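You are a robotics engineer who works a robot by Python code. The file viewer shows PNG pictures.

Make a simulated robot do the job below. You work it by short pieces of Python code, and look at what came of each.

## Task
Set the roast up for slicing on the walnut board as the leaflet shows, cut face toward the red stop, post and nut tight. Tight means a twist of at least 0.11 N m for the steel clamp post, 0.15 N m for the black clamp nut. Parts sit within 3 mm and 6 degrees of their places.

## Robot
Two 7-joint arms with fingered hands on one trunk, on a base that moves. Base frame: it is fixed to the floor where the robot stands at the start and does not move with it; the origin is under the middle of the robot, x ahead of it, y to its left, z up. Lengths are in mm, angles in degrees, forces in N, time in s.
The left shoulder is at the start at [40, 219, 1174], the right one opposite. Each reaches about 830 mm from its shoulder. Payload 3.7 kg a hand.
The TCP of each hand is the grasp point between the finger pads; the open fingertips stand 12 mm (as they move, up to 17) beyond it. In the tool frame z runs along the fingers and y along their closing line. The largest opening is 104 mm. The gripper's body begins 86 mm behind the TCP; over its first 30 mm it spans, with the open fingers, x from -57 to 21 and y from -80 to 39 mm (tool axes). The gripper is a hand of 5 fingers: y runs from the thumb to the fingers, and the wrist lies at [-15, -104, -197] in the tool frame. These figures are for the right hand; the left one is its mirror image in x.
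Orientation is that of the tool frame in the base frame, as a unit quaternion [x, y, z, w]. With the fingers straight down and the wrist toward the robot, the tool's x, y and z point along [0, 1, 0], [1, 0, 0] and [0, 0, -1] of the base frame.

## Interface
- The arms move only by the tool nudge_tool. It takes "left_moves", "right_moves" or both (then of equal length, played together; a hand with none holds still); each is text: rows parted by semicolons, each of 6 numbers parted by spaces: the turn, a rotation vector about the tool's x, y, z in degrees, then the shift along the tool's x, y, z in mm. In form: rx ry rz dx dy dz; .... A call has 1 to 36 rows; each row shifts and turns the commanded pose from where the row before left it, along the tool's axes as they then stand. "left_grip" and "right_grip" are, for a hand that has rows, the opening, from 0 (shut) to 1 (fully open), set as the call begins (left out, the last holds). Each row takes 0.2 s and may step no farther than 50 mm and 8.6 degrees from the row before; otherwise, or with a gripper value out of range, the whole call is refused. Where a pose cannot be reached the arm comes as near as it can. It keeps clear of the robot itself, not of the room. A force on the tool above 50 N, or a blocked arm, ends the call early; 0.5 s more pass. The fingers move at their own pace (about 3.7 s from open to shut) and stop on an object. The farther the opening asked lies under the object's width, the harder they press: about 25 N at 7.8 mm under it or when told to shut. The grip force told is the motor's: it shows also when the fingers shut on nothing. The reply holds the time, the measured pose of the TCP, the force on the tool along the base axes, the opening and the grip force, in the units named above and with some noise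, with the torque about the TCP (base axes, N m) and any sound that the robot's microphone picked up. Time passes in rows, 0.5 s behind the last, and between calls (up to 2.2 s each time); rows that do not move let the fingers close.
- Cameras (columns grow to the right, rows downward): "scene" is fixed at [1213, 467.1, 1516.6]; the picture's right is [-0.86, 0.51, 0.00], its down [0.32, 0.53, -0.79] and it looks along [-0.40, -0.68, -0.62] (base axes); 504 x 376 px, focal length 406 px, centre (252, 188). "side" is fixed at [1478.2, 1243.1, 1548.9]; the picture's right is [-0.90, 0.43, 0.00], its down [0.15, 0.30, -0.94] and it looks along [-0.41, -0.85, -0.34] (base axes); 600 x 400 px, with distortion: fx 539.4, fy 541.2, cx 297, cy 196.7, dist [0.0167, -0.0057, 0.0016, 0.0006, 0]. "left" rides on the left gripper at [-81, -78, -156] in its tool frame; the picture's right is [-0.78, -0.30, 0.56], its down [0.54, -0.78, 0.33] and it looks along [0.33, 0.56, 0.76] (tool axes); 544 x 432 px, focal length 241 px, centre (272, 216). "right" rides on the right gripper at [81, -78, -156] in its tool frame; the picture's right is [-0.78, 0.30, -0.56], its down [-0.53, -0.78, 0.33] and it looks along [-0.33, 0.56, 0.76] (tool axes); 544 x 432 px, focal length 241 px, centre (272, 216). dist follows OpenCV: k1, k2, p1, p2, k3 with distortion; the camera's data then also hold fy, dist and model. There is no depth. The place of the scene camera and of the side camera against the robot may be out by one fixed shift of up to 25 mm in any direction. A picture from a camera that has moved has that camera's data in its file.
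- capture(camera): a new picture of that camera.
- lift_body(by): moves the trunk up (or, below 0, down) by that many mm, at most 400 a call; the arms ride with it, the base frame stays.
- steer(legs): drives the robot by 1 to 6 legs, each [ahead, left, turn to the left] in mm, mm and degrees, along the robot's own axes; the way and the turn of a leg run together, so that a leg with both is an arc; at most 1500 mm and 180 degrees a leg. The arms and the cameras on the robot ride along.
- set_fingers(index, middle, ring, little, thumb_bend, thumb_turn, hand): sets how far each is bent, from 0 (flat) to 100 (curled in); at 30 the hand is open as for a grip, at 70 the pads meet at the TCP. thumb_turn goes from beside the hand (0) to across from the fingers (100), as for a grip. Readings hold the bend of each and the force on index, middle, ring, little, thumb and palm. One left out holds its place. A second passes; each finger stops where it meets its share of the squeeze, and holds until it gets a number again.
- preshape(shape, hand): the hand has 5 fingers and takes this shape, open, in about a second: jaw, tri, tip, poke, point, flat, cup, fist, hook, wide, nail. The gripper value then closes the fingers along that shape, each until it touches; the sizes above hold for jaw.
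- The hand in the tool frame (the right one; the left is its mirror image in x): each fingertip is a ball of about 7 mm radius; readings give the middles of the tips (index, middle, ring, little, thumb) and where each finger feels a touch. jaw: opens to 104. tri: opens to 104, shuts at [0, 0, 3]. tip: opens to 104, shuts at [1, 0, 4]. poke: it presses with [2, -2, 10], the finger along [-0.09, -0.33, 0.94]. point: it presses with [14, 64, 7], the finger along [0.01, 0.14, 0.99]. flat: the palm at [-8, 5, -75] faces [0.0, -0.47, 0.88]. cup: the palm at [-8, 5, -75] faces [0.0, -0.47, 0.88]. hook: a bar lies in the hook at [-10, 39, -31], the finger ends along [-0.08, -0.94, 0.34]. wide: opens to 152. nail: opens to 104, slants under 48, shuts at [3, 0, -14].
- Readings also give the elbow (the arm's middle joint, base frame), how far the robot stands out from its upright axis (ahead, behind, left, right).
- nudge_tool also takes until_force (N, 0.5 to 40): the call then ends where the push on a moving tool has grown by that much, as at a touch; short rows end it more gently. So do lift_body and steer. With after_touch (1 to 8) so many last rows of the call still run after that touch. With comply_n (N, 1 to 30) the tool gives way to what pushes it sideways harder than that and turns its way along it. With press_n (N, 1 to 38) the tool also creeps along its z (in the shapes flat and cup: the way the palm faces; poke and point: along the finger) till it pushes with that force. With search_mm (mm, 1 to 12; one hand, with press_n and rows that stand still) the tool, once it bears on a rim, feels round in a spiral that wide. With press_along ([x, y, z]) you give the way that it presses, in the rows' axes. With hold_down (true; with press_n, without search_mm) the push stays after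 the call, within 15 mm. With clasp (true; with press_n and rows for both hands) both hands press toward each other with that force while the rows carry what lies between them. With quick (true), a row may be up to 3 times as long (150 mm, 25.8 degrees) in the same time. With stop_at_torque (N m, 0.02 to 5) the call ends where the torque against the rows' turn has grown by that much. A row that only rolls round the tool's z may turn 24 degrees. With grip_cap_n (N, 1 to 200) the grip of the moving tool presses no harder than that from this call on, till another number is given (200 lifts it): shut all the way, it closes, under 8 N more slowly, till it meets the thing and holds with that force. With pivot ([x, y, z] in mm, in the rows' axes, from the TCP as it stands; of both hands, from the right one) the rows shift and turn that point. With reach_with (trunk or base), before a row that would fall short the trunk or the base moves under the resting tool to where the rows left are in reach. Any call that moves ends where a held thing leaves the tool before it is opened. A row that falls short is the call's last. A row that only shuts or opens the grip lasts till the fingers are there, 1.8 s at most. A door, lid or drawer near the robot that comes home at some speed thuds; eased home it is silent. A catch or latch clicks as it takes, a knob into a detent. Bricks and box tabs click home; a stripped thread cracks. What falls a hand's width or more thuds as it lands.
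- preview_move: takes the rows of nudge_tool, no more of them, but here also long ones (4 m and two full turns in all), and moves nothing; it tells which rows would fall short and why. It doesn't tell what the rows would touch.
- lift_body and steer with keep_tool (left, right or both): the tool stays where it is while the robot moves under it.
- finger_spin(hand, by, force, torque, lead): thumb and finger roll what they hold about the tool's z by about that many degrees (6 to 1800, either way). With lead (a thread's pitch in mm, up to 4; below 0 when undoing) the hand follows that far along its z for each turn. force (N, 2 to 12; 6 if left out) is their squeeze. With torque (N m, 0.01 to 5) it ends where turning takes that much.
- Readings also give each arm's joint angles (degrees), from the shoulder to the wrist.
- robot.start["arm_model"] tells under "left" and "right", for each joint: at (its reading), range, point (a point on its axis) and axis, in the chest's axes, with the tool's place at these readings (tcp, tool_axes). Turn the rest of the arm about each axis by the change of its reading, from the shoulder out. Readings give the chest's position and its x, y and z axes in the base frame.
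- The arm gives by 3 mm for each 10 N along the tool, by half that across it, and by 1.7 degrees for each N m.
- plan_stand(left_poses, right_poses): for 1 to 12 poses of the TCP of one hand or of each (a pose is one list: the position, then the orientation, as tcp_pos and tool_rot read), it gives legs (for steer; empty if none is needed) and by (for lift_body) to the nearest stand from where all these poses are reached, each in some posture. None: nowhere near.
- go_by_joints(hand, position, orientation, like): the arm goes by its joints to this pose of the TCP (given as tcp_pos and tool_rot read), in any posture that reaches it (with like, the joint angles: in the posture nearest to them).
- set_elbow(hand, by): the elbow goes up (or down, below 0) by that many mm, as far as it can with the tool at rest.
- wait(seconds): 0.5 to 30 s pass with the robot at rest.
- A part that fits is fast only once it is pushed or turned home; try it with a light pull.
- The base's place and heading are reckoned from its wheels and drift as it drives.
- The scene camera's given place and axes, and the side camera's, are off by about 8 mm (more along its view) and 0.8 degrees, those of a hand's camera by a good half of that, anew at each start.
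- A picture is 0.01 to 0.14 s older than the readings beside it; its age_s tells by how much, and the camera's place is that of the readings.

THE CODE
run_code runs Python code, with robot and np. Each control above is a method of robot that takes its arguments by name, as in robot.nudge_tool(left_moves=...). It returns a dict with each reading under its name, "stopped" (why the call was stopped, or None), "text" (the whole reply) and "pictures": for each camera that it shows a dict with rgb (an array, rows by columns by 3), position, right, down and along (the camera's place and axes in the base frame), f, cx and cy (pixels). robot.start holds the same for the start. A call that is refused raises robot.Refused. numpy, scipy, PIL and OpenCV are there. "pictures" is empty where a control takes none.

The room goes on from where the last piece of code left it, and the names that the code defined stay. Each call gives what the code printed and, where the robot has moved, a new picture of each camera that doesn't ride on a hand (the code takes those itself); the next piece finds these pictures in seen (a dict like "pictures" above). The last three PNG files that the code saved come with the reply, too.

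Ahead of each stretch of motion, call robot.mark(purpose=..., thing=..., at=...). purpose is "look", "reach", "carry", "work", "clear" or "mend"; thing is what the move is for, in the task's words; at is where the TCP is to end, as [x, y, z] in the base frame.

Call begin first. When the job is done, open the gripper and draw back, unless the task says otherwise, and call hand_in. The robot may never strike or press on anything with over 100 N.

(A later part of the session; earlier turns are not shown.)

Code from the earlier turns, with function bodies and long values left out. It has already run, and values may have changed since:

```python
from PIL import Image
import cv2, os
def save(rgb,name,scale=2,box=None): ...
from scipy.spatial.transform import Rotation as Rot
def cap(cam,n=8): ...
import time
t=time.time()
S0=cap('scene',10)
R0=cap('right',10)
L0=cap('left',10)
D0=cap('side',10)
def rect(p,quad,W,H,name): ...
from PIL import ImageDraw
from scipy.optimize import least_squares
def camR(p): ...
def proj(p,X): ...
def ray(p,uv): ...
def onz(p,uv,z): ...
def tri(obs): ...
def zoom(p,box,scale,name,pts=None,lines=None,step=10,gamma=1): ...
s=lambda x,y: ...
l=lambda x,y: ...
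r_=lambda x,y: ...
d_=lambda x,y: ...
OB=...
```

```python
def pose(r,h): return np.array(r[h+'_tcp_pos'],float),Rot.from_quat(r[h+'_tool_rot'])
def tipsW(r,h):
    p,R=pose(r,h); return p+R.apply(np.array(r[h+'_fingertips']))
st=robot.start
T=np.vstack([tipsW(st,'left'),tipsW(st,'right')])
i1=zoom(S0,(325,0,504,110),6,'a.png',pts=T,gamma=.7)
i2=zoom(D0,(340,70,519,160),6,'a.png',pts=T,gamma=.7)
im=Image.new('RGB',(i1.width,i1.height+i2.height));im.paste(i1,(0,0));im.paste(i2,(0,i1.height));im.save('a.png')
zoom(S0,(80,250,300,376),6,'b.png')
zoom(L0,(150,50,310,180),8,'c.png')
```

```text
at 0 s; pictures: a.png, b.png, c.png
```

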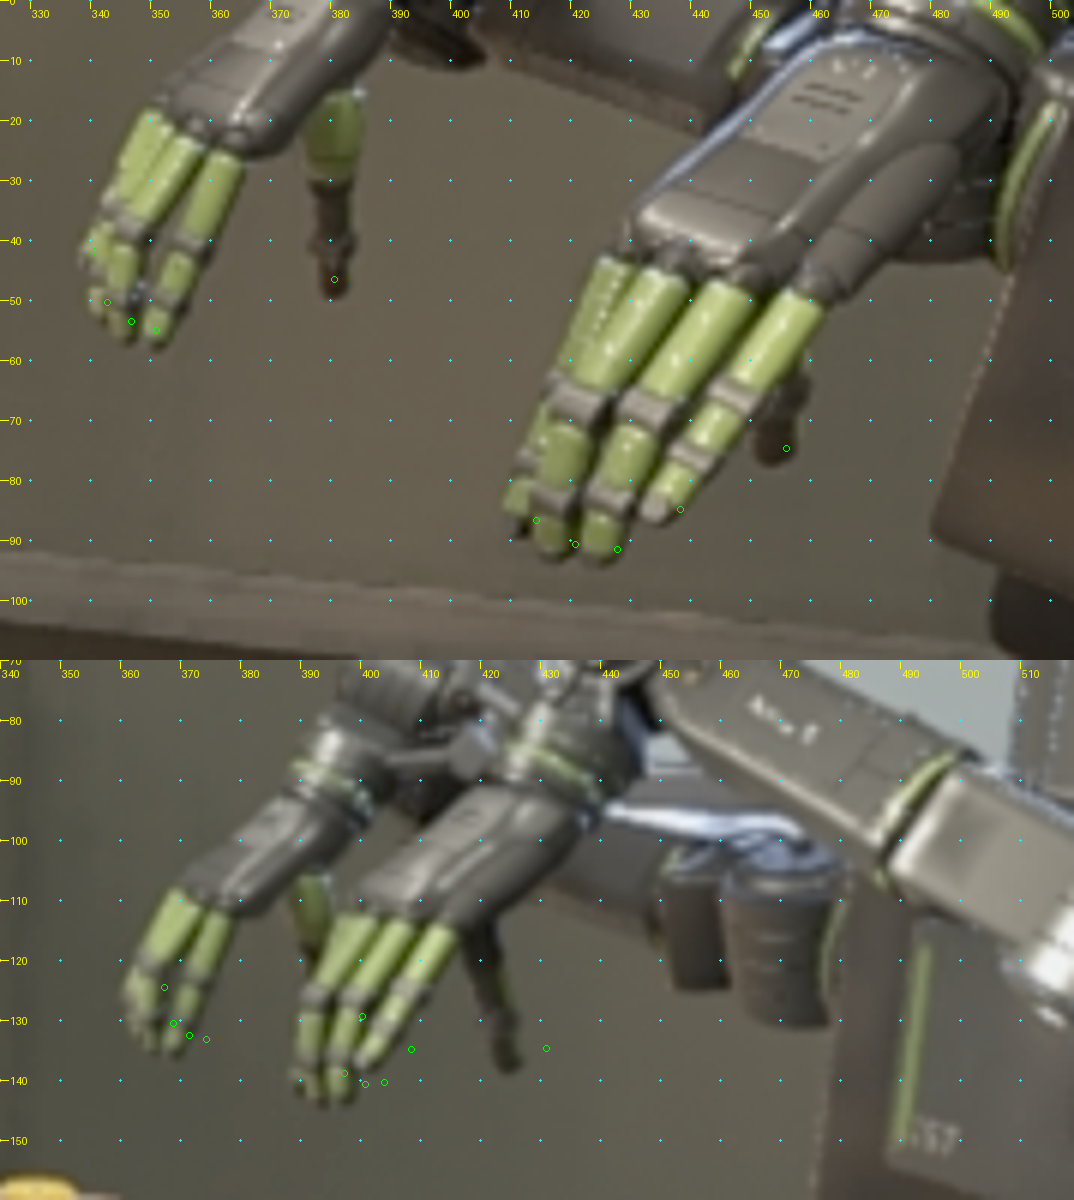

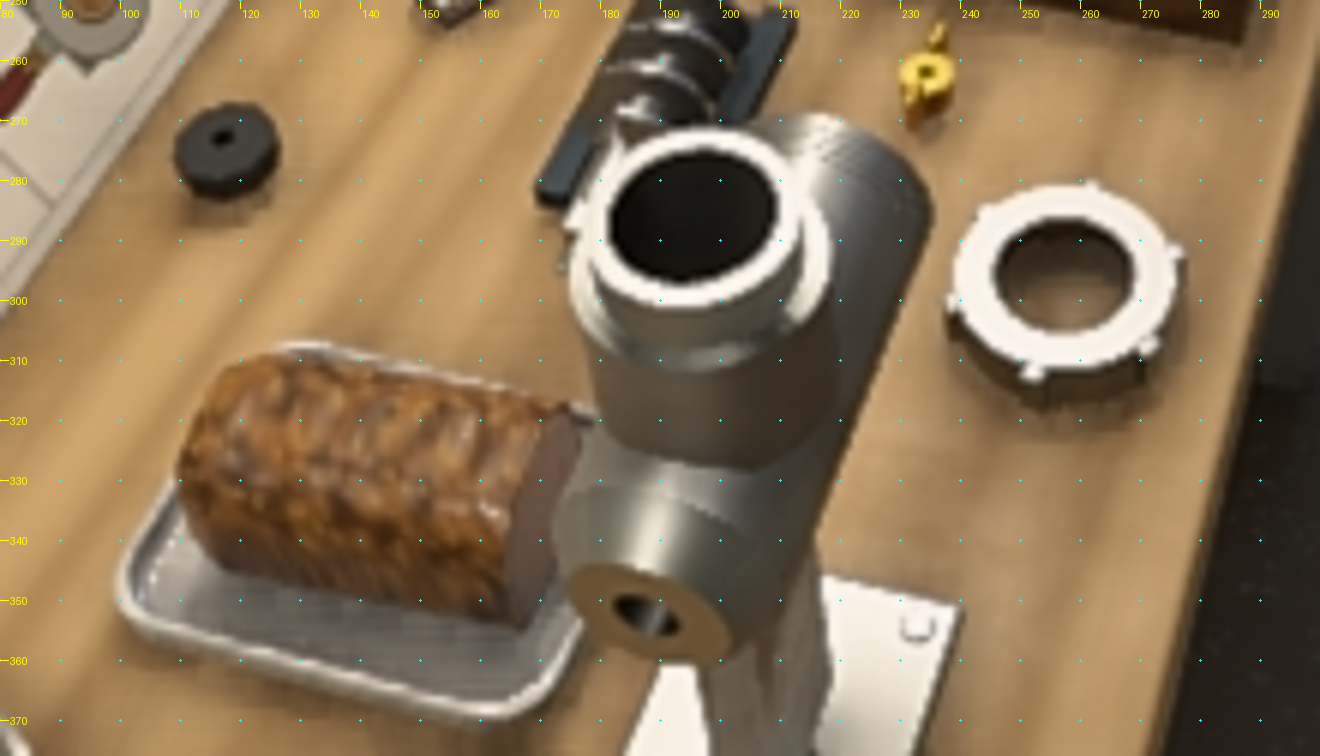

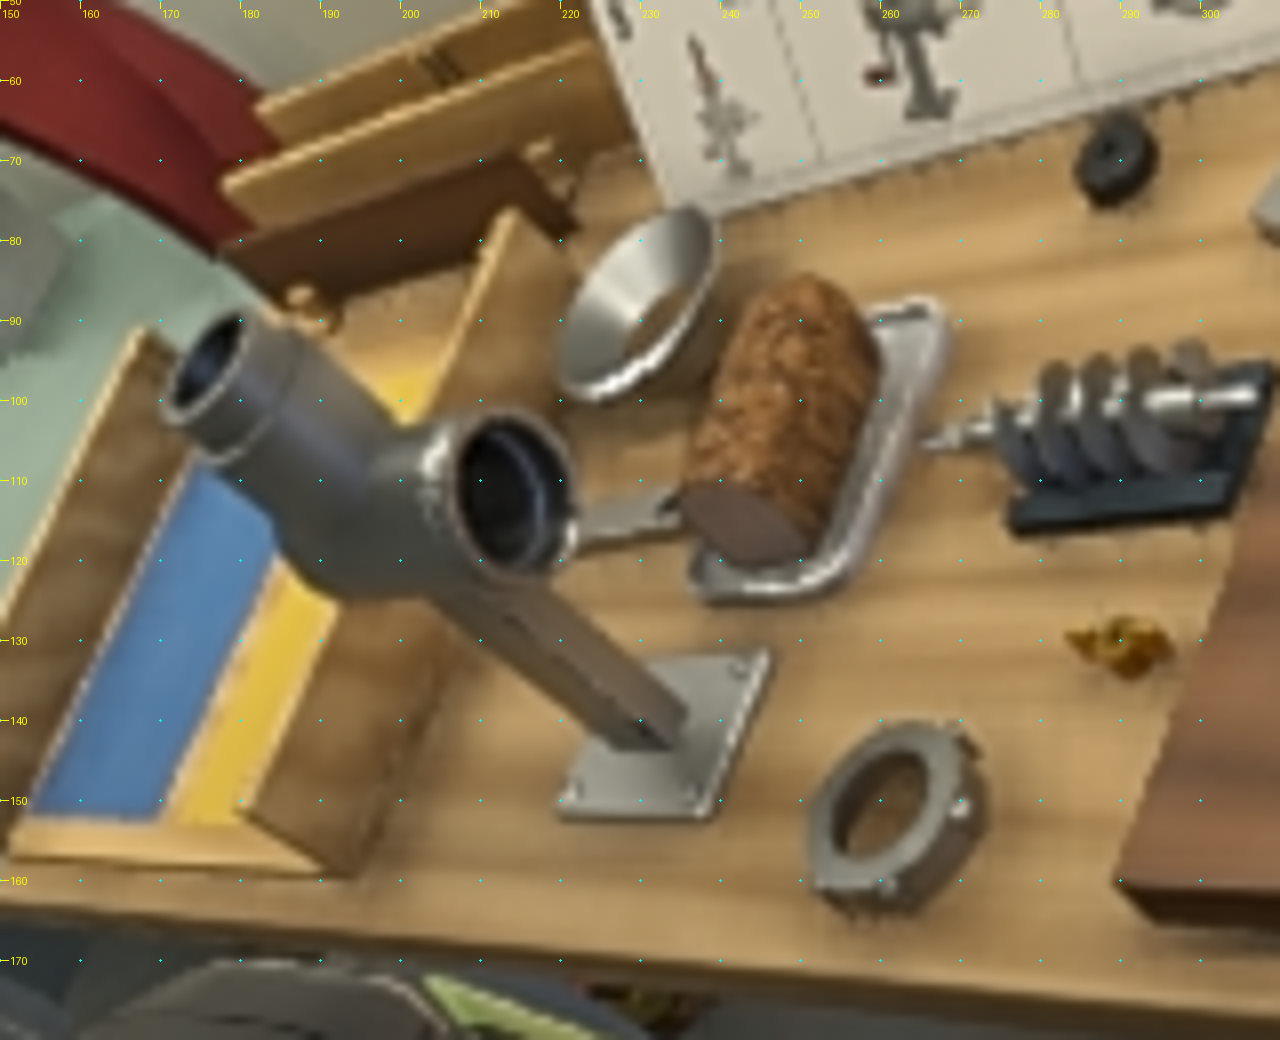

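```python
s2=lambda x,y:(S0,np.array([80+x/6,250+y/6]))
l2=lambda x,y:(L0,np.array([150+x/8,50+y/8]))
OB['nut']=[s2(223,138),l2(1109,150),r_(689,88),d_(182,665)]
OB['stuf_top']=[s2(694,215),l2(210,366),d_(396,502)]
OB['stuf_b1']=[s2(959,609),l2(706,810),d_(498,819)]
OB['ring']=[s2(1065,275),l2(878,805),d_(571,717)]
OB['wing']=[s2(927,73),l2(1120,643)]
OB['roastface']=[s2(548,520),l2(745,522),d_(317,763)]
OB['tablec']=[s(1135,227),(R0,np.array([416,480])/2),d_(903,449)]
OB['lf1']=[(S0,np.array([182,330])/3),(R0,np.array([757,18])/2),d_(87,234)]
OB['lf2']=[(S0,np.array([450,138])/3),(R0,np.array([892,288])/2),d_(345,130)]
OB['lf3']=[(S0,np.array([430,638])/3),d_(273,570)]
OB['red1']=[s(566,138),r_(1033,950),d_(586,366)]
OB['red2']=[s(601,91),r_(1087,1073),d_(606,352)]
OB['c1a']=[s(662,188),l(1126,166),r_(894,822)]
OB['c2b']=[s(738,47),d_(682,343)]
OB['pusher']=[s(393,176),r_(1080,748),d_(489,368)]
sa=lambda x,y:np.array([325+x/6,y/6]); da=lambda x,y:np.array([340+x/6,70+(y-660)/6])
ANCH=[(S0,sa(333,285),T[9]),(S0,sa(157,333),T[5]),(S0,sa(774,447),T[4]),(S0,sa(600,546),T[2]),(S0,sa(554,542),T[1]),
(D0,da(508,1060),T[4]),(D0,da(340,1092),T[2]),(D0,da(172,1045),T[5])]
def corr(p,x):
    q=dict(p); M=camR(p); M2=Rot.from_rotvec(np.radians(x[3:])).as_matrix().T@M
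    q['position']=p['position']+x[:3]@M; q['right'],q['down'],q['along']=M2; return q
cams=[S0,D0,L0,R0]; ci=lambda p:[i for i,c in enumerate(cams) if c is p][0]
keys=list(OB)
def res(x):
    C=[corr(c,x[6*i:6*i+6]) for i,c in enumerate(cams)]
    for c in C[:2]: c['position']=c['position']+x[24:27]
    P=x[27:].reshape(-1,3); e=[]
    for k,X in zip(keys,P):
        for p,uv in OB[k]: e+=list((proj(C[ci(p)],X)-uv)/.5)
    for p,uv,X in ANCH: e+=list((proj(C[ci(p)],X)-uv)/.8)
    e+=list(x[:27]/np.array([6,6,10,.6,.6,.6]*2+[3,3,5,.35,.35,.35]*2+[12]*3))
    z=[P[keys.index(k)][2] for k in 'ABCD']; e+=list((z-np.mean(z))/.3)
    return np.array(e)
x0=np.r_[np.zeros(27),np.array([tri(OB[k])[0] for k in keys]).ravel()]
sol=least_squares(res,x0,loss='soft_l1'); x=sol.x
print(x[:24].reshape(4,6),x[24:27],np.sqrt(np.mean(sol.fun**2)))
P0=dict(zip(keys,x[27:].reshape(-1,3)))
C0=[corr(c,x[6*i:6*i+6]) for i,c in enumerate(cams)]
for c in C0[:2]: c['position']=c['position']+x[24:27]
X0=x.copy()
v=(P0['A']-P0['D']+P0['B']-P0['C']);v[2]=0;v/=np.linalg.norm(v);u=np.array([v[1],-v[0],0]);TM=np.array([u,v,[0,0,1]])
print(np.degrees(np.arctan2(u[1],u[0])))
for k in keys: print(k,P0[k],TM@P0[k])
```

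```text
[[-2.25  1.04 -4.    0.22 -0.57  0.38]
 [ 5.14 -0.72 -1.2  -0.02  0.18 -0.54]
 [ 1.64  0.   -0.47 -0.21 -0.04  0.64]
 [-0.92 -1.24 -7.23  0.42  0.06 -0.28]] [-3.24 12.96  3.5 ] 0.6466745745700424
-46.032147709768445
A [ 961.83 -113.27  886.9 ] [749.28 613.62 886.9 ]
B [849.8   -0.47 886.88] [590.32 611.3  886.88]
C [ 633.08 -208.93  886.89] [589.89 310.6  886.89]
D [ 745.53 -322.5   886.88] [749.7  312.68 886.88]
Cb [ 636.22 -208.31  858.27] [591.63 313.28 858.27]
Bb [849.89  -0.82 862.01] [590.63 611.12 862.01]
stud [869.49 -93.16 898.5 ] [670.7  561.12 898.5 ]
posttop [ 876.54 -256.17  948.53] [792.91 453.02 948.53]
barhole [1006.43 -195.59  873.67] [839.49 588.57 873.67]
funnel [ 929.79 -339.89  957.17] [890.14 433.22 957.17]
wheel [ 624.19 -377.04  877.66] [704.71 187.48 877.66]
rackc [ 715.96 -362.87  879.09] [758.22 263.37 879.09]
pl1 [ 936.06 -257.83  878.84] [835.43 494.71 878.84]
pl2 [ 973.73 -223.44  883.07] [836.83 545.7  883.07]
cup1 [ 812.01 -299.1   894.92] [779.02 376.78 894.92]
cup2 [ 784.04 -330.04  893.59] [781.87 335.17 893.59]
cup3 [ 816.66 -359.18  891.55] [825.49 338.41 891.55]
nut [1179.62 -133.85  875.64] [915.29 756.08 875.64]
stuf_top [1107.55  144.66 1088.75] [ 664.8   897.57 1088.75]
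stuf_b1 [1045.69  138.77  864.22] [626.1  848.96 864.22]
ring [964.06  63.97 879.6 ] [623.27 738.27 879.6 ]
wing [957.74 -39.71 870.5 ] [693.5  661.74 870.5 ]
roastface [1140.07   65.77  887.9 ] [744.16 866.21 887.9 ]
tablec [ 451.25 -349.19  856.24] [564.61  82.35 856.24]
lf1 [1171.47 -406.17 1123.37] [1105.63  561.16 1123.37]
lf2 [ 870.42 -700.58 1121.23] [1108.52  140.08 1121.23]
lf3 [1069.43 -303.29  862.11] [960.75 559.14 862.11]
red1 [ 727.22 -458.43  938.73] [834.82 205.13 938.73]
red2 [ 689.24 -496.71  938.11] [836.   151.22 938.11]
c1a [ 719.65 -380.41  946.55] [773.41 253.85 946.55]
c2b [ 604.13 -502.97  935.18] [781.43  85.62 935.18]
pusher [ 828.22 -439.89  956.61] [891.6  290.7  956.61]
at 0 s; pictures: none, as the robot has not moved
```

```python
Sc,Dc,Lc,Rc=C0
W=lambda p:np.asarray(p,float)@TM
circ=lambda c,r,n=40:np.array([[c[0]+r*np.cos(a),c[1]+r*np.sin(a),c[2]] for a in np.linspace(0,2*np.pi,n)])
zoom(Dc,(200,130,600,400),3,'a.png',lines=[circ([0,0,200],335)],gamma=.6,step=20)
zoom(Lc,(0,100,544,432),2,'b.png',lines=[W([[565,82,0],[565,1400,0]])],gamma=.6,step=20)
zoom(Rc,(0,0,400,432),3,'c.png',lines=[W([[565,82,0],[565,1400,0]])],gamma=.6,step=20)
def Rt(psi,tx=0,ty=0):
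    # table-frame tool orientation: yaw psi of tool y from +u, then tilt about tool x, y
    return Rot.from_euler('z',psi,degrees=True)*Rot.from_matrix([[0,1,0],[1,0,0],[0,0,-1]])*Rot.from_euler('XY',[tx,ty],degrees=True)
RT=Rot.from_matrix(TM.T)
PL=lambda p,R:list(W(p))+list((RT*R).as_quat())
print(robot.plan_stand(left_poses=[PL([885,520,872],Rt(-90)),PL([794,866,890],Rt(-90)),PL([915,756,872],Rt(0)),PL([670,560,980],Rt(0))],right_poses=[PL([802,357,885],Rt(0)),PL([625,345,900],Rt(0)),PL([835,178,930],Rt(0)),PL([670,400,950],Rt(90))]))
print(robot.plan_stand(left_poses=[PL([885,520,872],Rt(-90))]))
print(robot.plan_stand(left_poses=[PL([794,866,890],Rt(-90))]))
```

```text
{'stopped': None, 'text': 'legs: [[600.0, 150.0, 0.0], [0.0, 0.0, -60.0]]\nby: -100.0', 'legs': [[600.0, 150.0, 0.0], [0.0, 0.0, -60.0]], 'by': -100.0, 'pictures': {}}
{'stopped': None, 'text': 'legs: [[675.0, 0.0, 0.0], [0.0, 0.0, -30.0]]\nby: 0.0', 'legs': [[675.0, 0.0, 0.0], [0.0, 0.0, -30.0]], 'by': 0.0, 'pictures': {}}
{'stopped': None, 'text': 'legs: [[825.0, 150.0, 0.0]]\nby: 0.0', 'legs': [[825.0, 150.0, 0.0]], 'by': 0.0, 'pictures': {}}
at 0 s; pictures: scene, side, a.png, b.png, c.png
```

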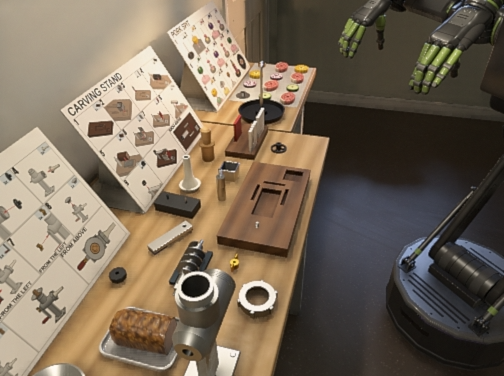

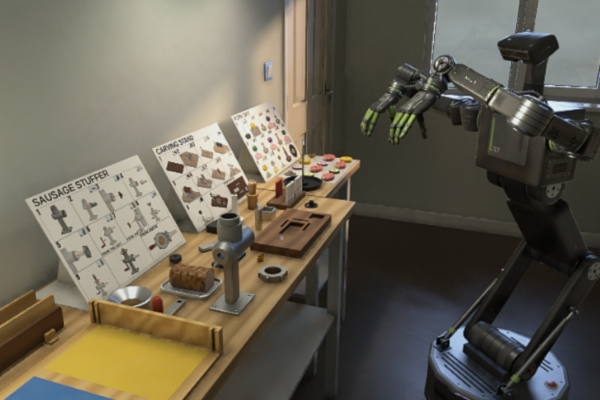

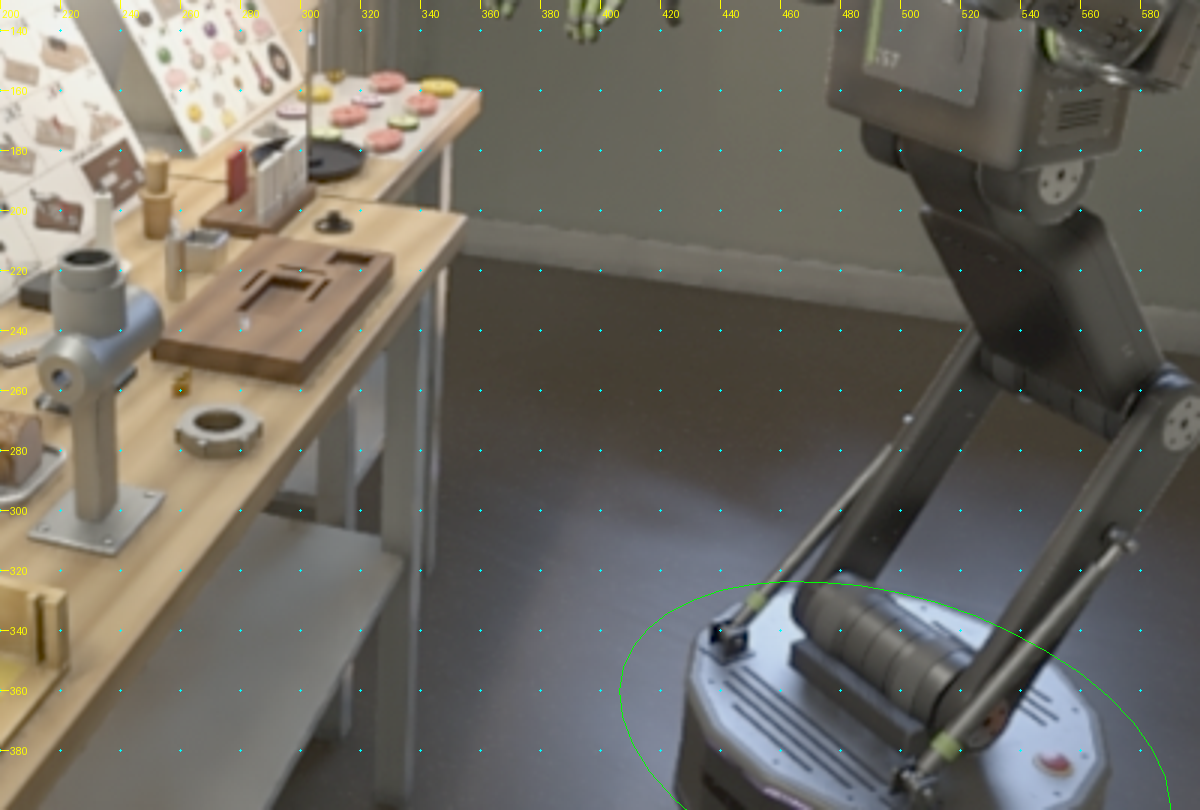

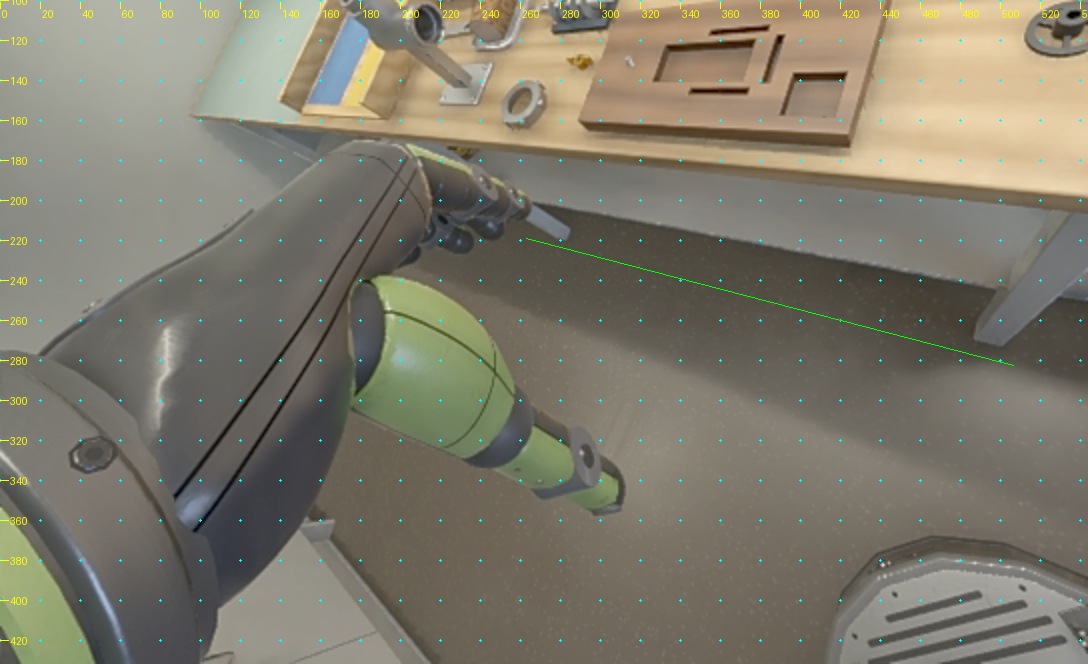

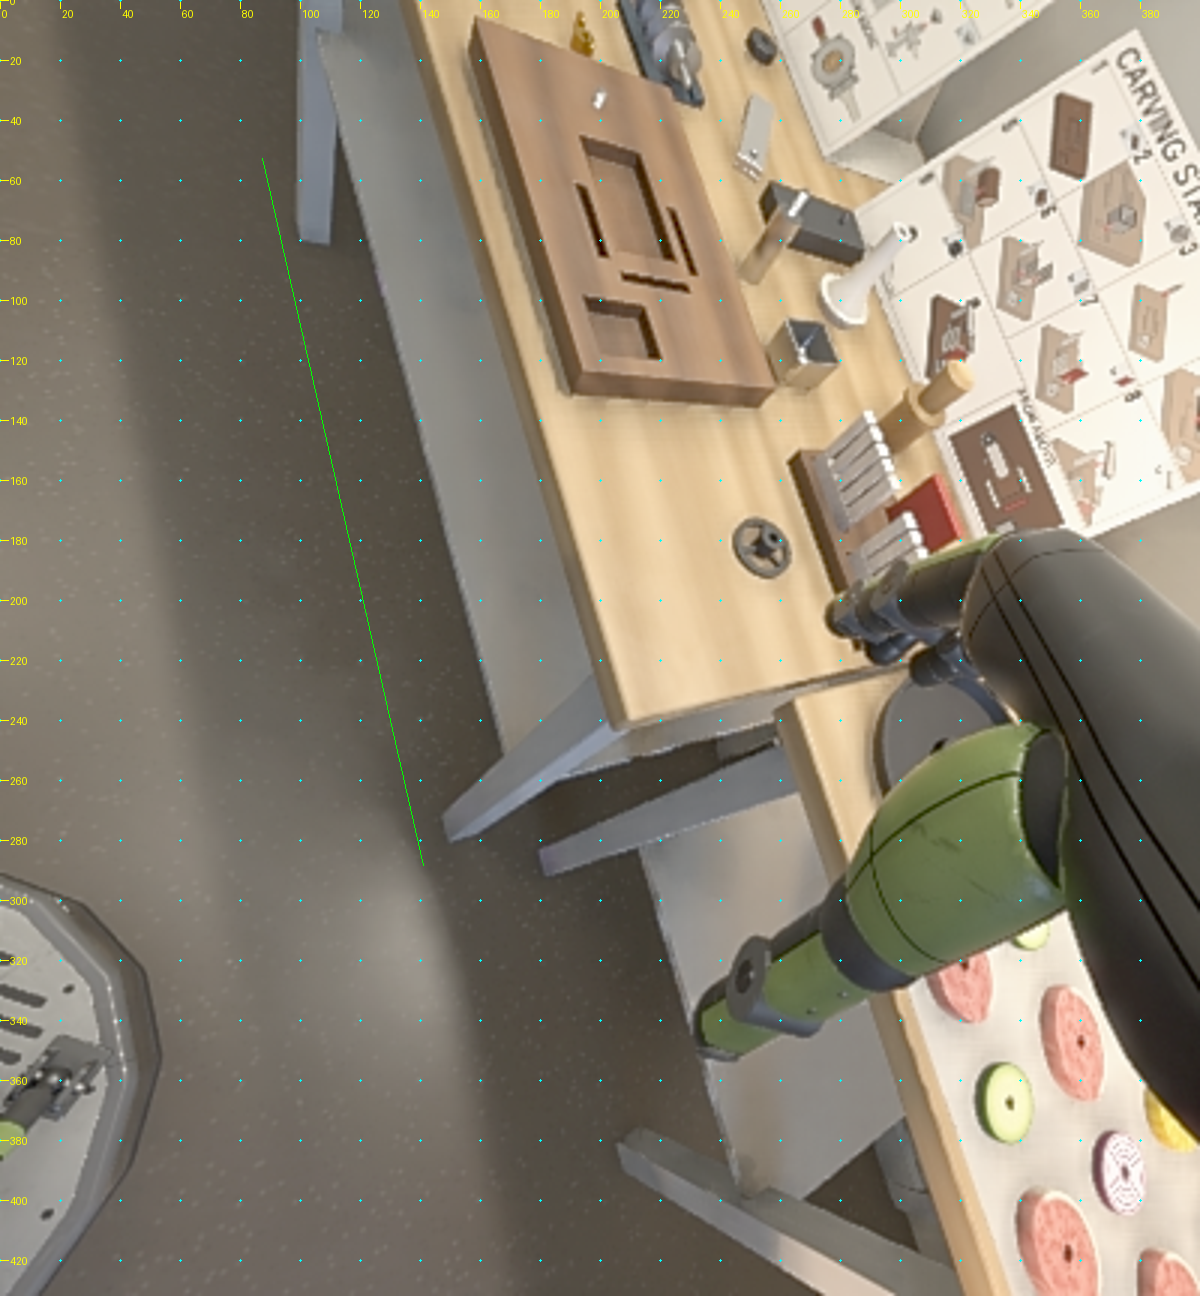

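```python
Tt=lambda X:np.asarray(X)@TM.T
print('legs',Tt(onz(Rc,np.array([298,241])/3,0)),Tt(onz(Rc,np.array([443,819])/3,0)),Tt(onz(Lc,np.array([975/2,100+341/2]),0)))
def onu(p,uv,uu):
    d=ray(p,uv); return p['position']+d*(uu-p['position']@u)/(d@u)
for uu in (595,605,615):
    print('shelf',Tt(onu(Rc,np.array([318,35])/3,uu)),Tt(onu(Rc,np.array([502,752])/3,uu)),Tt(onu(Dc,np.array([200+404/3,130+556/3]),uu)))
for z in (150,200,250): print('base',[np.round(np.hypot(*onz(Dc,np.array([200+a/3,130+b/3]),z)[:2])) for a,b in [(692,660),(1108,750),(770,590),(760,760)]])
print('strut',tri([(Dc,np.array([200+727/3,130+636/3])),(Sc,np.array([1225,790])/3),(Rc,np.array([55,1075])/3)]))
AM=robot.start['arm_model']
def fk(h,q):
    m=AM[h]; R=np.eye(3); t=np.zeros(3); pts=[];axs=[]
    for i in range(7):
        p=np.array(m['point'][i]);a=np.array(m['axis'][i]);a=a/np.linalg.norm(a)
        pts.append(R@p+t);axs.append(R@a)
        Ri=cv2.Rodrigues(a*np.radians(q[i]-m['at'][i]))[0]
        t=t+R@(p-Ri@p); R=R@Ri
    return R@np.array(m['tcp'])+t, R@np.array(m['tool_axes']).T, np.array(pts),np.array(axs)
def ik(h,p,Rm,q0,it=60):
    rg=np.array(AM[h]['range']); q=np.array(q0,float)
    for i in range(it):
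        t,R,pts,ax=fk(h,q)
        e=np.r_[p-t,200*cv2.Rodrigues(Rm@R.T)[0].ravel()]
        if np.linalg.norm(e)<.3: break
        J=np.vstack([np.cross(ax,t-pts).T,200*ax.T])
        w=np.ones(7)
        for _ in range(3):
            Jw=J*w; dq=np.degrees(w*(Jw.T@np.linalg.solve(Jw@Jw.T+100*np.eye(6),e)))
            bad=((q>=rg[:,1]-2)&(dq>0))|((q<=rg[:,0]+2)&(dq<0))
            if not bad.any(): break
            w[bad]=0
        dq*=min(1,10/max(1e-9,np.abs(dq).max())); q=np.clip(q+dq,rg[:,0]+2,rg[:,1]-2)
    return q,np.linalg.norm(e),pts
from scipy.spatial.transform import Slerp
def sim(h,stand,seq,q0=None,head=0):
    q=np.array(q0 if q0 is not None else AM[h]['at']); c=np.array(stand,float); H=Rot.from_euler('z',head,degrees=True)
    for name,p,R in seq:
        t,Rm,_,_=fk(h,q); p1=H.inv().apply(np.array(p)-c); sl=Slerp([0,1],Rot.concatenate([Rot.from_matrix(Rm),H.inv()*R]))
        for a in np.linspace(0,1,12)[1:]: q,e,pts=ik(h,t+(p1-t)*a,sl(a).as_matrix(),q)
        print(f'{h[0]} {name:8s} err {e:5.1f}',q.round(),'elb',(H.apply(pts[3])+c).round(),'wr',(H.apply(pts[5])+c).round())
    return q
seqL=[('plate',[885,520,872],Rt(-90)),('plateP',[670,475,895],Rt(0)),('roast',[794,866,890],Rt(-90)),('roastP',[670,475,920],Rt(0)),('nut',[915,756,872],Rt(0)),('nutP',[670,560,980],Rt(0))]
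seqR=[('cup',[802,357,885],Rt(0)),('cupP',[625,345,900],Rt(0)),('post',[792,453,925],Rt(20)),('postP',[670,560,950],Rt(40)),('comb',[775,220,935],Rt(0)),('combP',[635,450,945],Rt(0)),('stop',[835,178,930],Rt(0)),('stopP',[670,400,950],Rt(90))]
for stand in ([300,560,1173],[330,560,1173]):
    print(stand);sim('left',stand,seqL);sim('right',stand,seqR)
```

```text
legs [ 591.15 1225.62    0.  ] [604.45 143.11   0.  ] [594.7  144.85   0.  ]
shelf [ 595.   1141.99  450.26] [595.   148.25 455.43] [595.   208.22 437.72]
shelf [ 605.   1195.53  411.37] [605.   154.84 416.78] [605.   172.31 414.48]
shelf [ 615.   1249.07  372.47] [615.   161.44 378.13] [615.   136.39 391.25]
base [np.float64(284.0), np.float64(315.0), np.float64(390.0), np.float64(155.0)]
base [np.float64(255.0), np.float64(278.0), np.float64(317.0), np.float64(191.0)]
base [np.float64(245.0), np.float64(258.0), np.float64(249.0), np.float64(240.0)]
strut (array([ 130.57, -158.86,  272.86]), array([-0.06,  0.21, -1.24, -0.4 , -2.67,  0.75]))
[300, 560, 1173]
l plate    err   0.1 [ 74.   1. -73.  36. 101. -68. -64.] elb [ 646.  769. 1093.] wr [ 900.  624. 1069.]
l plateP   err   0.0 [  67.    2.  -88.  111.   32. -108.   98.] elb [ 632.  773. 1052.] wr [ 566.  490. 1092.]
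l roast    err   0.0 [ 76.  56. -83.  73. 121. -74. -81.] elb [ 525. 1034. 1127.] wr [ 809.  970. 1087.]
l roastP   err   0.0 [  75.    2.  -90.  112.   40. -106.  103.] elb [ 646.  771. 1093.] wr [ 566.  490. 1117.]
l nut      err   0.0 [ 76.  38. -88.  83.  50. -58.  56.] elb [ 592.  962. 1112.] wr [ 811.  771. 1069.]
l nutP     err   0.0 [  84.   17.  -84.  127.   51. -108.  102.] elb [ 646.  855. 1142.] wr [ 566.  575. 1177.]
r cup      err   0.0 [  55.   50.  -64.  113. -142.   76. -121.] elb [ 520.  109. 1058.] wr [ 698.  342. 1082.]
r cupP     err  30.9 [  60.   70.  -78.  142. -138.   78. -105.] elb [ 453.   53. 1115.] wr [ 563.  324. 1099.]
r post     err   0.0 [  71.   43.  -77.  113. -131.   71. -129.] elb [ 571.  140. 1099.] wr [ 699.  403. 1122.]
r postP    err   0.0 [  73.   32.  -79.  130. -130.   79. -124.] elb [ 607.  192. 1097.] wr [ 600.  481. 1147.]
r comb     err   0.0 [  68.   76.  -73.  115. -122.   60. -135.] elb [ 428.   40. 1144.] wr [ 671.  205. 1132.]
r combP    err  16.0 [  75.   39.  -82.  142. -133.  104.  -85.] elb [ 588.  157. 1109.] wr [ 550.  446. 1146.]
r stop     err   0.0 [  74.   70.  -79.   97. -115.   55. -147.] elb [ 460.   51. 1144.] wr [ 731.  163. 1127.]
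r stopP    err  71.7 [ 129.   48. -145.  135. -109.   22. -170.] elb [ 522.  117. 1301.] wr [ 608.  344. 1136.]
[330, 560, 1173]
l plate    err   0.0 [ 73.   8. -76.  53.  99. -65. -54.] elb [ 672.  809. 1084.] wr [ 900.  624. 1069.]
l plateP   err   0.0 [  65.    1.  -88.  115.   30. -113.  100.] elb [ 655.  764. 1038.] wr [ 566.  490. 1092.]
l roast    err   0.0 [ 76.  62. -85.  82. 121. -71. -79.] elb [ 531. 1052. 1133.] wr [ 809.  970. 1087.]
l roastP   err   0.0 [  73.    0.  -89.  116.   39. -112.  105.] elb [ 671.  761. 1080.] wr [ 566.  490. 1117.]
l nut      err   0.0 [ 75.  42. -87.  92.  47. -61.  60.] elb [ 608.  980. 1109.] wr [ 811.  771. 1069.]
l nutP     err   0.0 [  82.   15.  -83.  132.   52. -113.  106.] elb [ 677.  843. 1132.] wr [ 566.  575. 1177.]
r cup      err   0.0 [  53.   54.  -64.  120. -143.   77. -118.] elb [ 536.   98. 1061.] wr [ 698.  342. 1082.]
r cupP     err  52.1 [  67.   71.  -85.  142. -133.   75. -106.] elb [ 479.   49. 1130.] wr [ 592.  318. 1100.]
r post     err   0.3 [  75.   46.  -83.  120. -131.   70. -122.] elb [ 596.  129. 1117.] wr [ 699.  403. 1122.]
r postP    err   0.0 [  78.   32.  -84.  135. -131.   79. -116.] elb [ 642.  193. 1116.] wr [ 600.  481. 1147.]
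r comb     err   0.0 [  74.   81.  -81.  121. -123.   58. -131.] elb [ 435.   33. 1159.] wr [ 671.  205. 1132.]
r combP    err  34.7 [  81.   35.  -88.  142. -126.  105.  -78.] elb [ 636.  177. 1135.] wr [ 572.  463. 1150.]
r stop     err   0.0 [  80.   76.  -88.  104. -115.   53. -143.] elb [ 466.   41. 1159.] wr [ 731.  163. 1127.]
r stopP    err  65.4 [ 130.   50. -145.  139. -109.   24. -170.] elb [ 544.  109. 1299.] wr [ 617.  344. 1140.]
at 0 s; pictures: none, as the robot has not moved
```

```python
def ortho(p,z,u0,u1,v0,v1,sc=4,Wf=None,gamma=.8,grid=10,lines=None):
    Wf=Wf or W
    uu=u1-(np.arange(int((u1-u0)*sc))+.5)/sc; vv=v1-(np.arange(int((v1-v0)*sc))+.5)/sc
    U,V=np.meshgrid(uu,vv,indexing='ij'); X=Wf(np.stack([U,V,np.full_like(U,z)],-1))
    uv=(proj(p,X)-.5).astype(np.float32)
    im=cv2.remap((255*(p['rgb']/255.)**gamma).astype(np.uint8),uv[...,0],uv[...,1],cv2.INTER_CUBIC); im=Image.fromarray(im); d=ImageDraw.Draw(im)
    for a in range(-(-int(u0)//grid)*grid,int(u1),grid):
        d.text((2,(u1-a)*sc-5),str(a),fill='yellow')
        for b in range(-(-int(v0)//grid)*grid,int(v1),grid):
            x,y=(v1-b)*sc,(u1-a)*sc; d.point([(x,y),(x+1,y),(x,y+1),(x-1,y),(x,y-1)],fill='cyan')
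    for b in range(-(-int(v0)//grid)*grid,int(v1),grid): d.text(((v1-b)*sc-8,2),str(b),fill='yellow')
    if lines is not None:
        for ln in lines: d.line([((v1-q[1])*sc,(u1-q[0])*sc) for q in ln],fill='lime')
    return im
def stack(ims,name,ax=0):
    if ax==0:
        im=Image.new('RGB',(max(i.width for i in ims),sum(i.height for i in ims)));y=0
        for i in ims: im.paste(i,(0,y));y+=i.height
    else:
        im=Image.new('RGB',(sum(i.width for i in ims),max(i.height for i in ims)));y=0
        for i in ims: im.paste(i,(y,0));y+=i.width
    if name: im.save(name)
    return im
stack([ortho(Sc,886.9,580,760,300,620),ortho(Lc,886.9,580,760,300,620)],'a.png')
stack([zoom(D0,(155,250,230,305),10,'b.png'),zoom(D0,(230,165,315,235),10,'b.png')],'b.png')
```

```text
at 0 s; pictures: a.png, b.png
```

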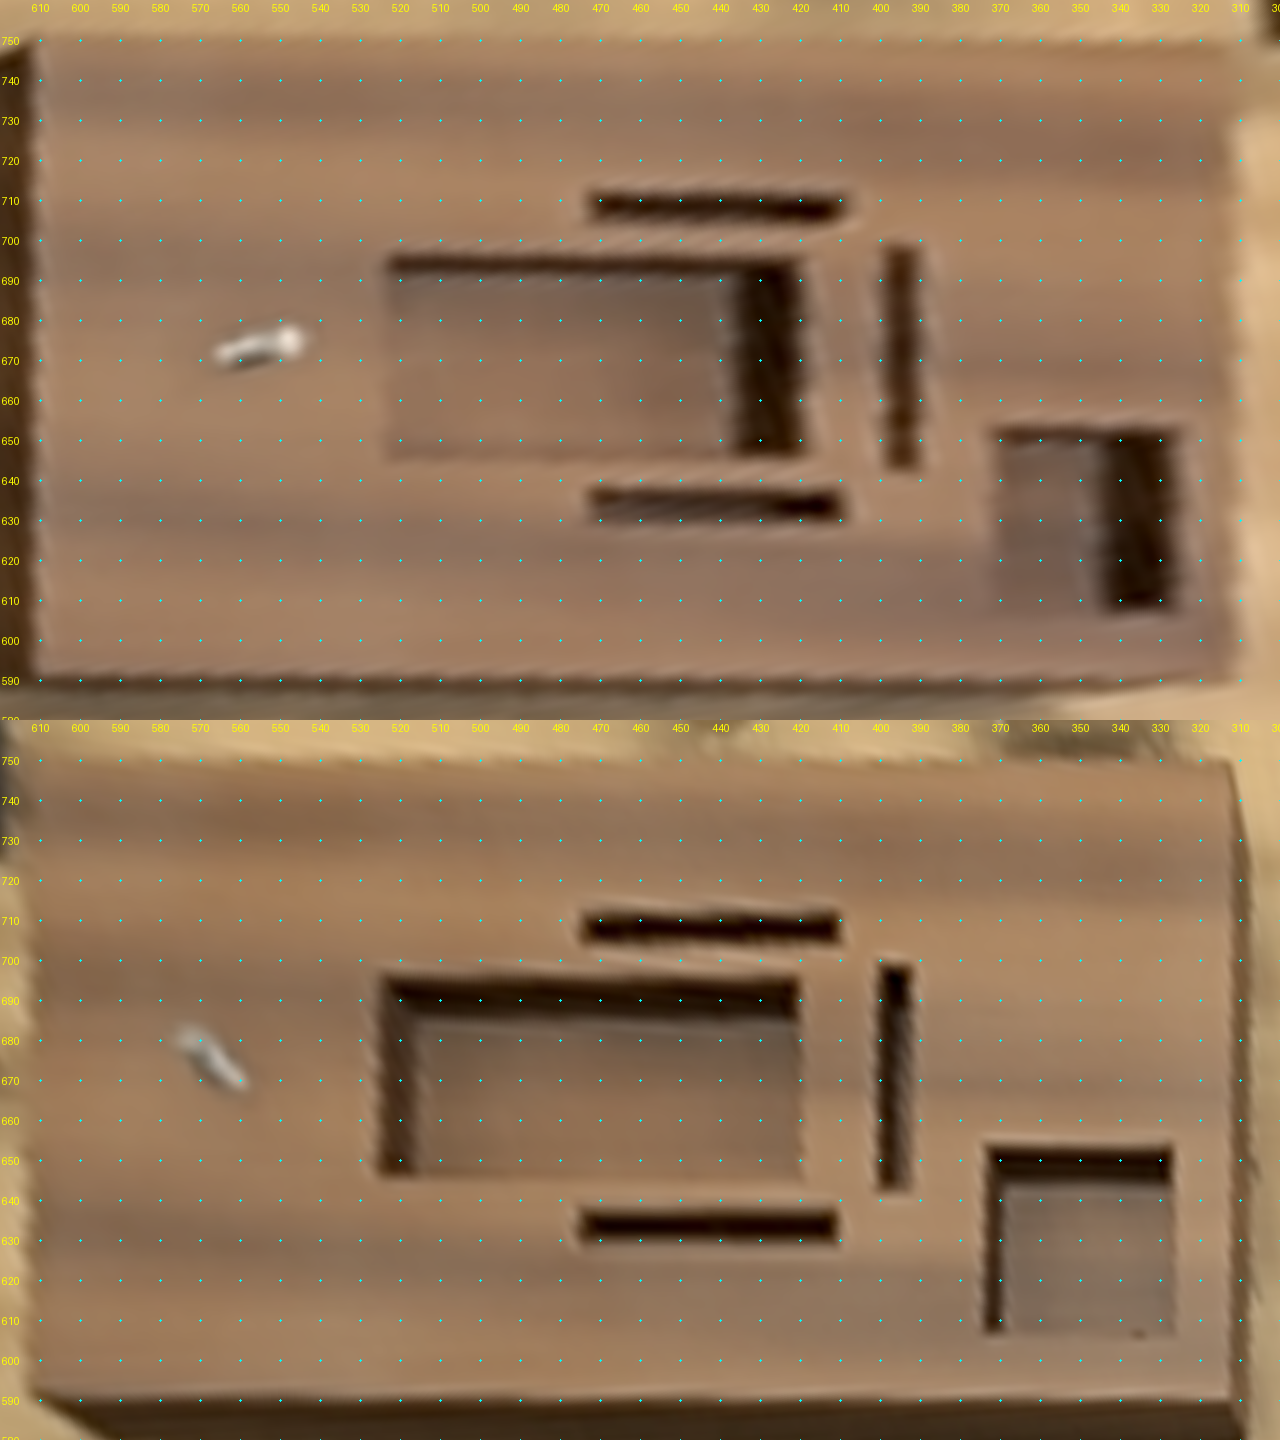

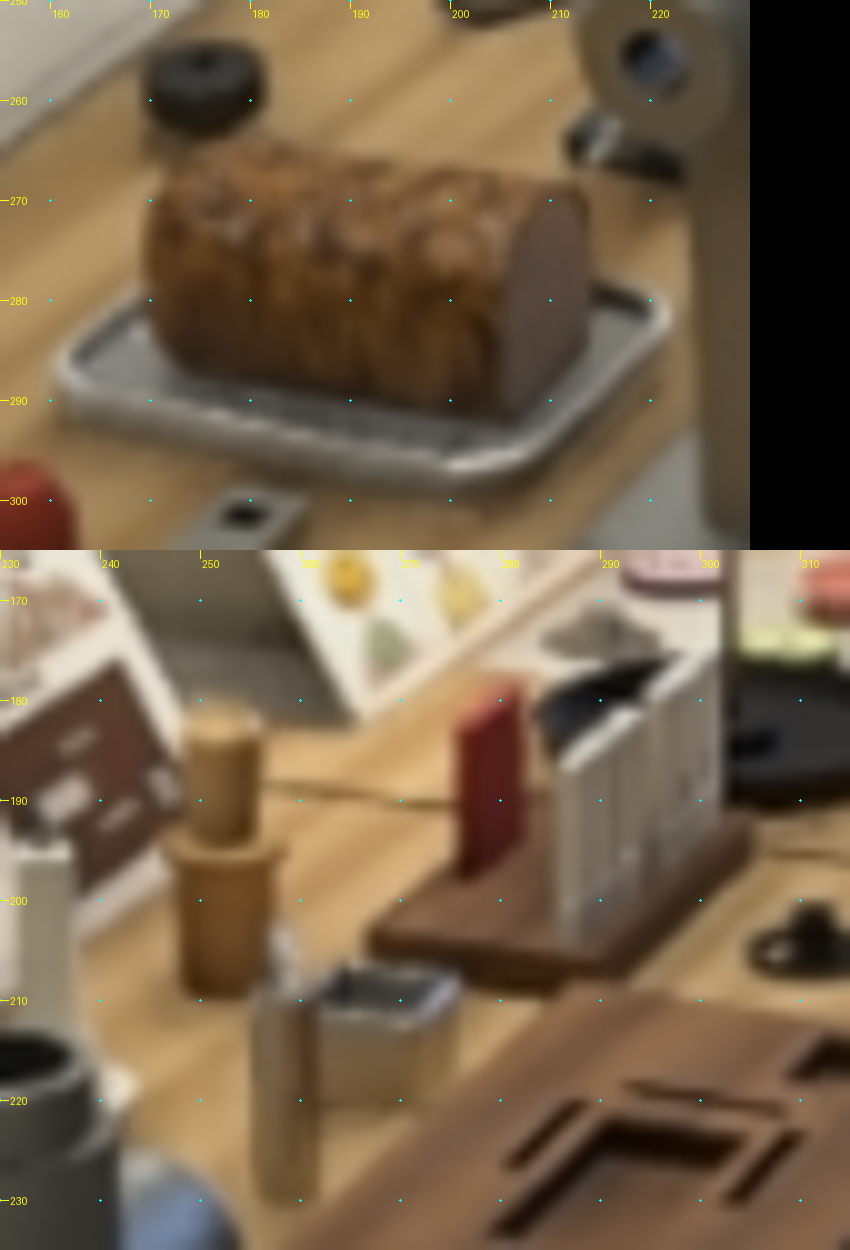

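```python
def rows_from(p0,R0_,poses):
    out=[]
    for p,R in poses:
        out.append(np.r_[(R0_.inv()*R).as_rotvec(degrees=True),R0_.inv().apply(p-p0)]); p0,R0_=p,R
    return np.array(out)
txt=lambda rows:'; '.join(' '.join(f'{a:.3f}' for a in r) for r in rows)
def prev_stand(h,stand,head,seq):
    H=Rot.from_euler('z',head,degrees=True); c=np.array(st['chest position'])
    ps=[(H.inv().apply(np.array(p,float)-stand)+c,H.inv()*R) for n,p,R in seq]
    try:
        r=robot.preview_move(**{h+'_moves':txt(rows_from(*pose(st,h),ps))}); print(h,stand,head,[n for n,_,_ in seq],'\n  ',r['text']); return r
    except robot.Refused as e: print('refused',e)
for stand,head in [([290,600,1173],0),([290,620,1200],-10)]:
    r=prev_stand('left',stand,head,seqL); prev_stand('right',stand,head,seqR); prev_stand('right',stand,head,seqR[:-1]+[('stopP-',[670,396,940],Rt(-90))])
print(r.keys())
```

```text
left [290, 600, 1173] 0 ['plate', 'plateP', 'roast', 'roastP', 'nut', 'nutP'] 
   every row is in reach
left fingertips at the last pose, as now bent (base frame): [[439.0, -47.0, 978.0], [440.0, -30.0, 977.0], [442.0, -13.0, 981.0], [439.0, 2.0, 1000.0], [322.0, -41.0, 979.0]]
right [290, 600, 1173] 0 ['cup', 'cupP', 'post', 'postP', 'comb', 'combP', 'stop', 'stopP'] 
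   right hand would fall short: row 2, 6, 8 (row 2: joint 4 at its end (1 is at the shoulder); short by 18.0 mm and 0.0 degrees; another posture of the arm reaches the last pose; with reach_with the robot looks for a place from which the rows are in reach)
right fingertips at the last pose, as now bent (base frame): [[375.0, -142.0, 948.0], [392.0, -141.0, 947.0], [409.0, -141.0, 951.0], [424.0, -143.0, 970.0], [381.0, -259.0, 949.0]]
right [290, 600, 1173] 0 ['cup', 'cupP', 'post', 'postP', 'comb', 'combP', 'stop', 'stopP-'] 
   right hand would fall short: row 2, 6 (row 2: joint 4 at its end (1 is at the shoulder); short by 18.0 mm and 0.0 degrees; another posture of the arm reaches the last pose; with reach_with the robot looks for a place from which the rows are in reach)
right fingertips at the last pose, as now bent (base frame): [[387.0, -262.0, 938.0], [370.0, -263.0, 937.0], [353.0, -263.0, 941.0], [338.0, -261.0, 960.0], [381.0, -145.0, 939.0]]
left [290, 620, 1200] -10 ['plate', 'plateP', 'roast', 'roastP', 'nut', 'nutP'] 
   every row is in reach
left fingertips at the last pose, as now bent (base frame): [[444.0, 10.0, 951.0], [442.0, 27.0, 950.0], [441.0, 44.0, 954.0], [435.0, 58.0, 973.0], [328.0, -4.0, 952.0]]
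right [290, 620, 1200] -10 ['cup', 'cupP', 'post', 'postP', 'comb', 'combP', 'stop', 'stopP'] 
   right hand would fall short: row 8 (row 8: joint 7 at its end (1 is at the shoulder); short by 247.0 mm and 81.0 degrees; another posture of the arm reaches the last pose; with reach_with the robot looks for a place from which the rows are in reach)
right fingertips at the last pose, as now bent (base frame): [[398.0, -94.0, 921.0], [414.0, -91.0, 920.0], [431.0, -88.0, 924.0], [446.0, -87.0, 943.0], [424.0, -209.0, 922.0]]
right [290, 620, 1200] -10 ['cup', 'cupP', 'post', 'postP', 'comb', 'combP', 'stop', 'stopP-'] 
   every row is in reach
right fingertips at the last pose, as now bent (base frame): [[430.0, -211.0, 911.0], [414.0, -214.0, 910.0], [397.0, -217.0, 914.0], [382.0, -218.0, 933.0], [404.0, -96.0, 912.0]]
dict_keys(['stopped', 'text', 'every row is in reach', 'left fingertips at the last pose, as now bent (base frame)', 'pictures'])
at 0 s; pictures: scene, side
```

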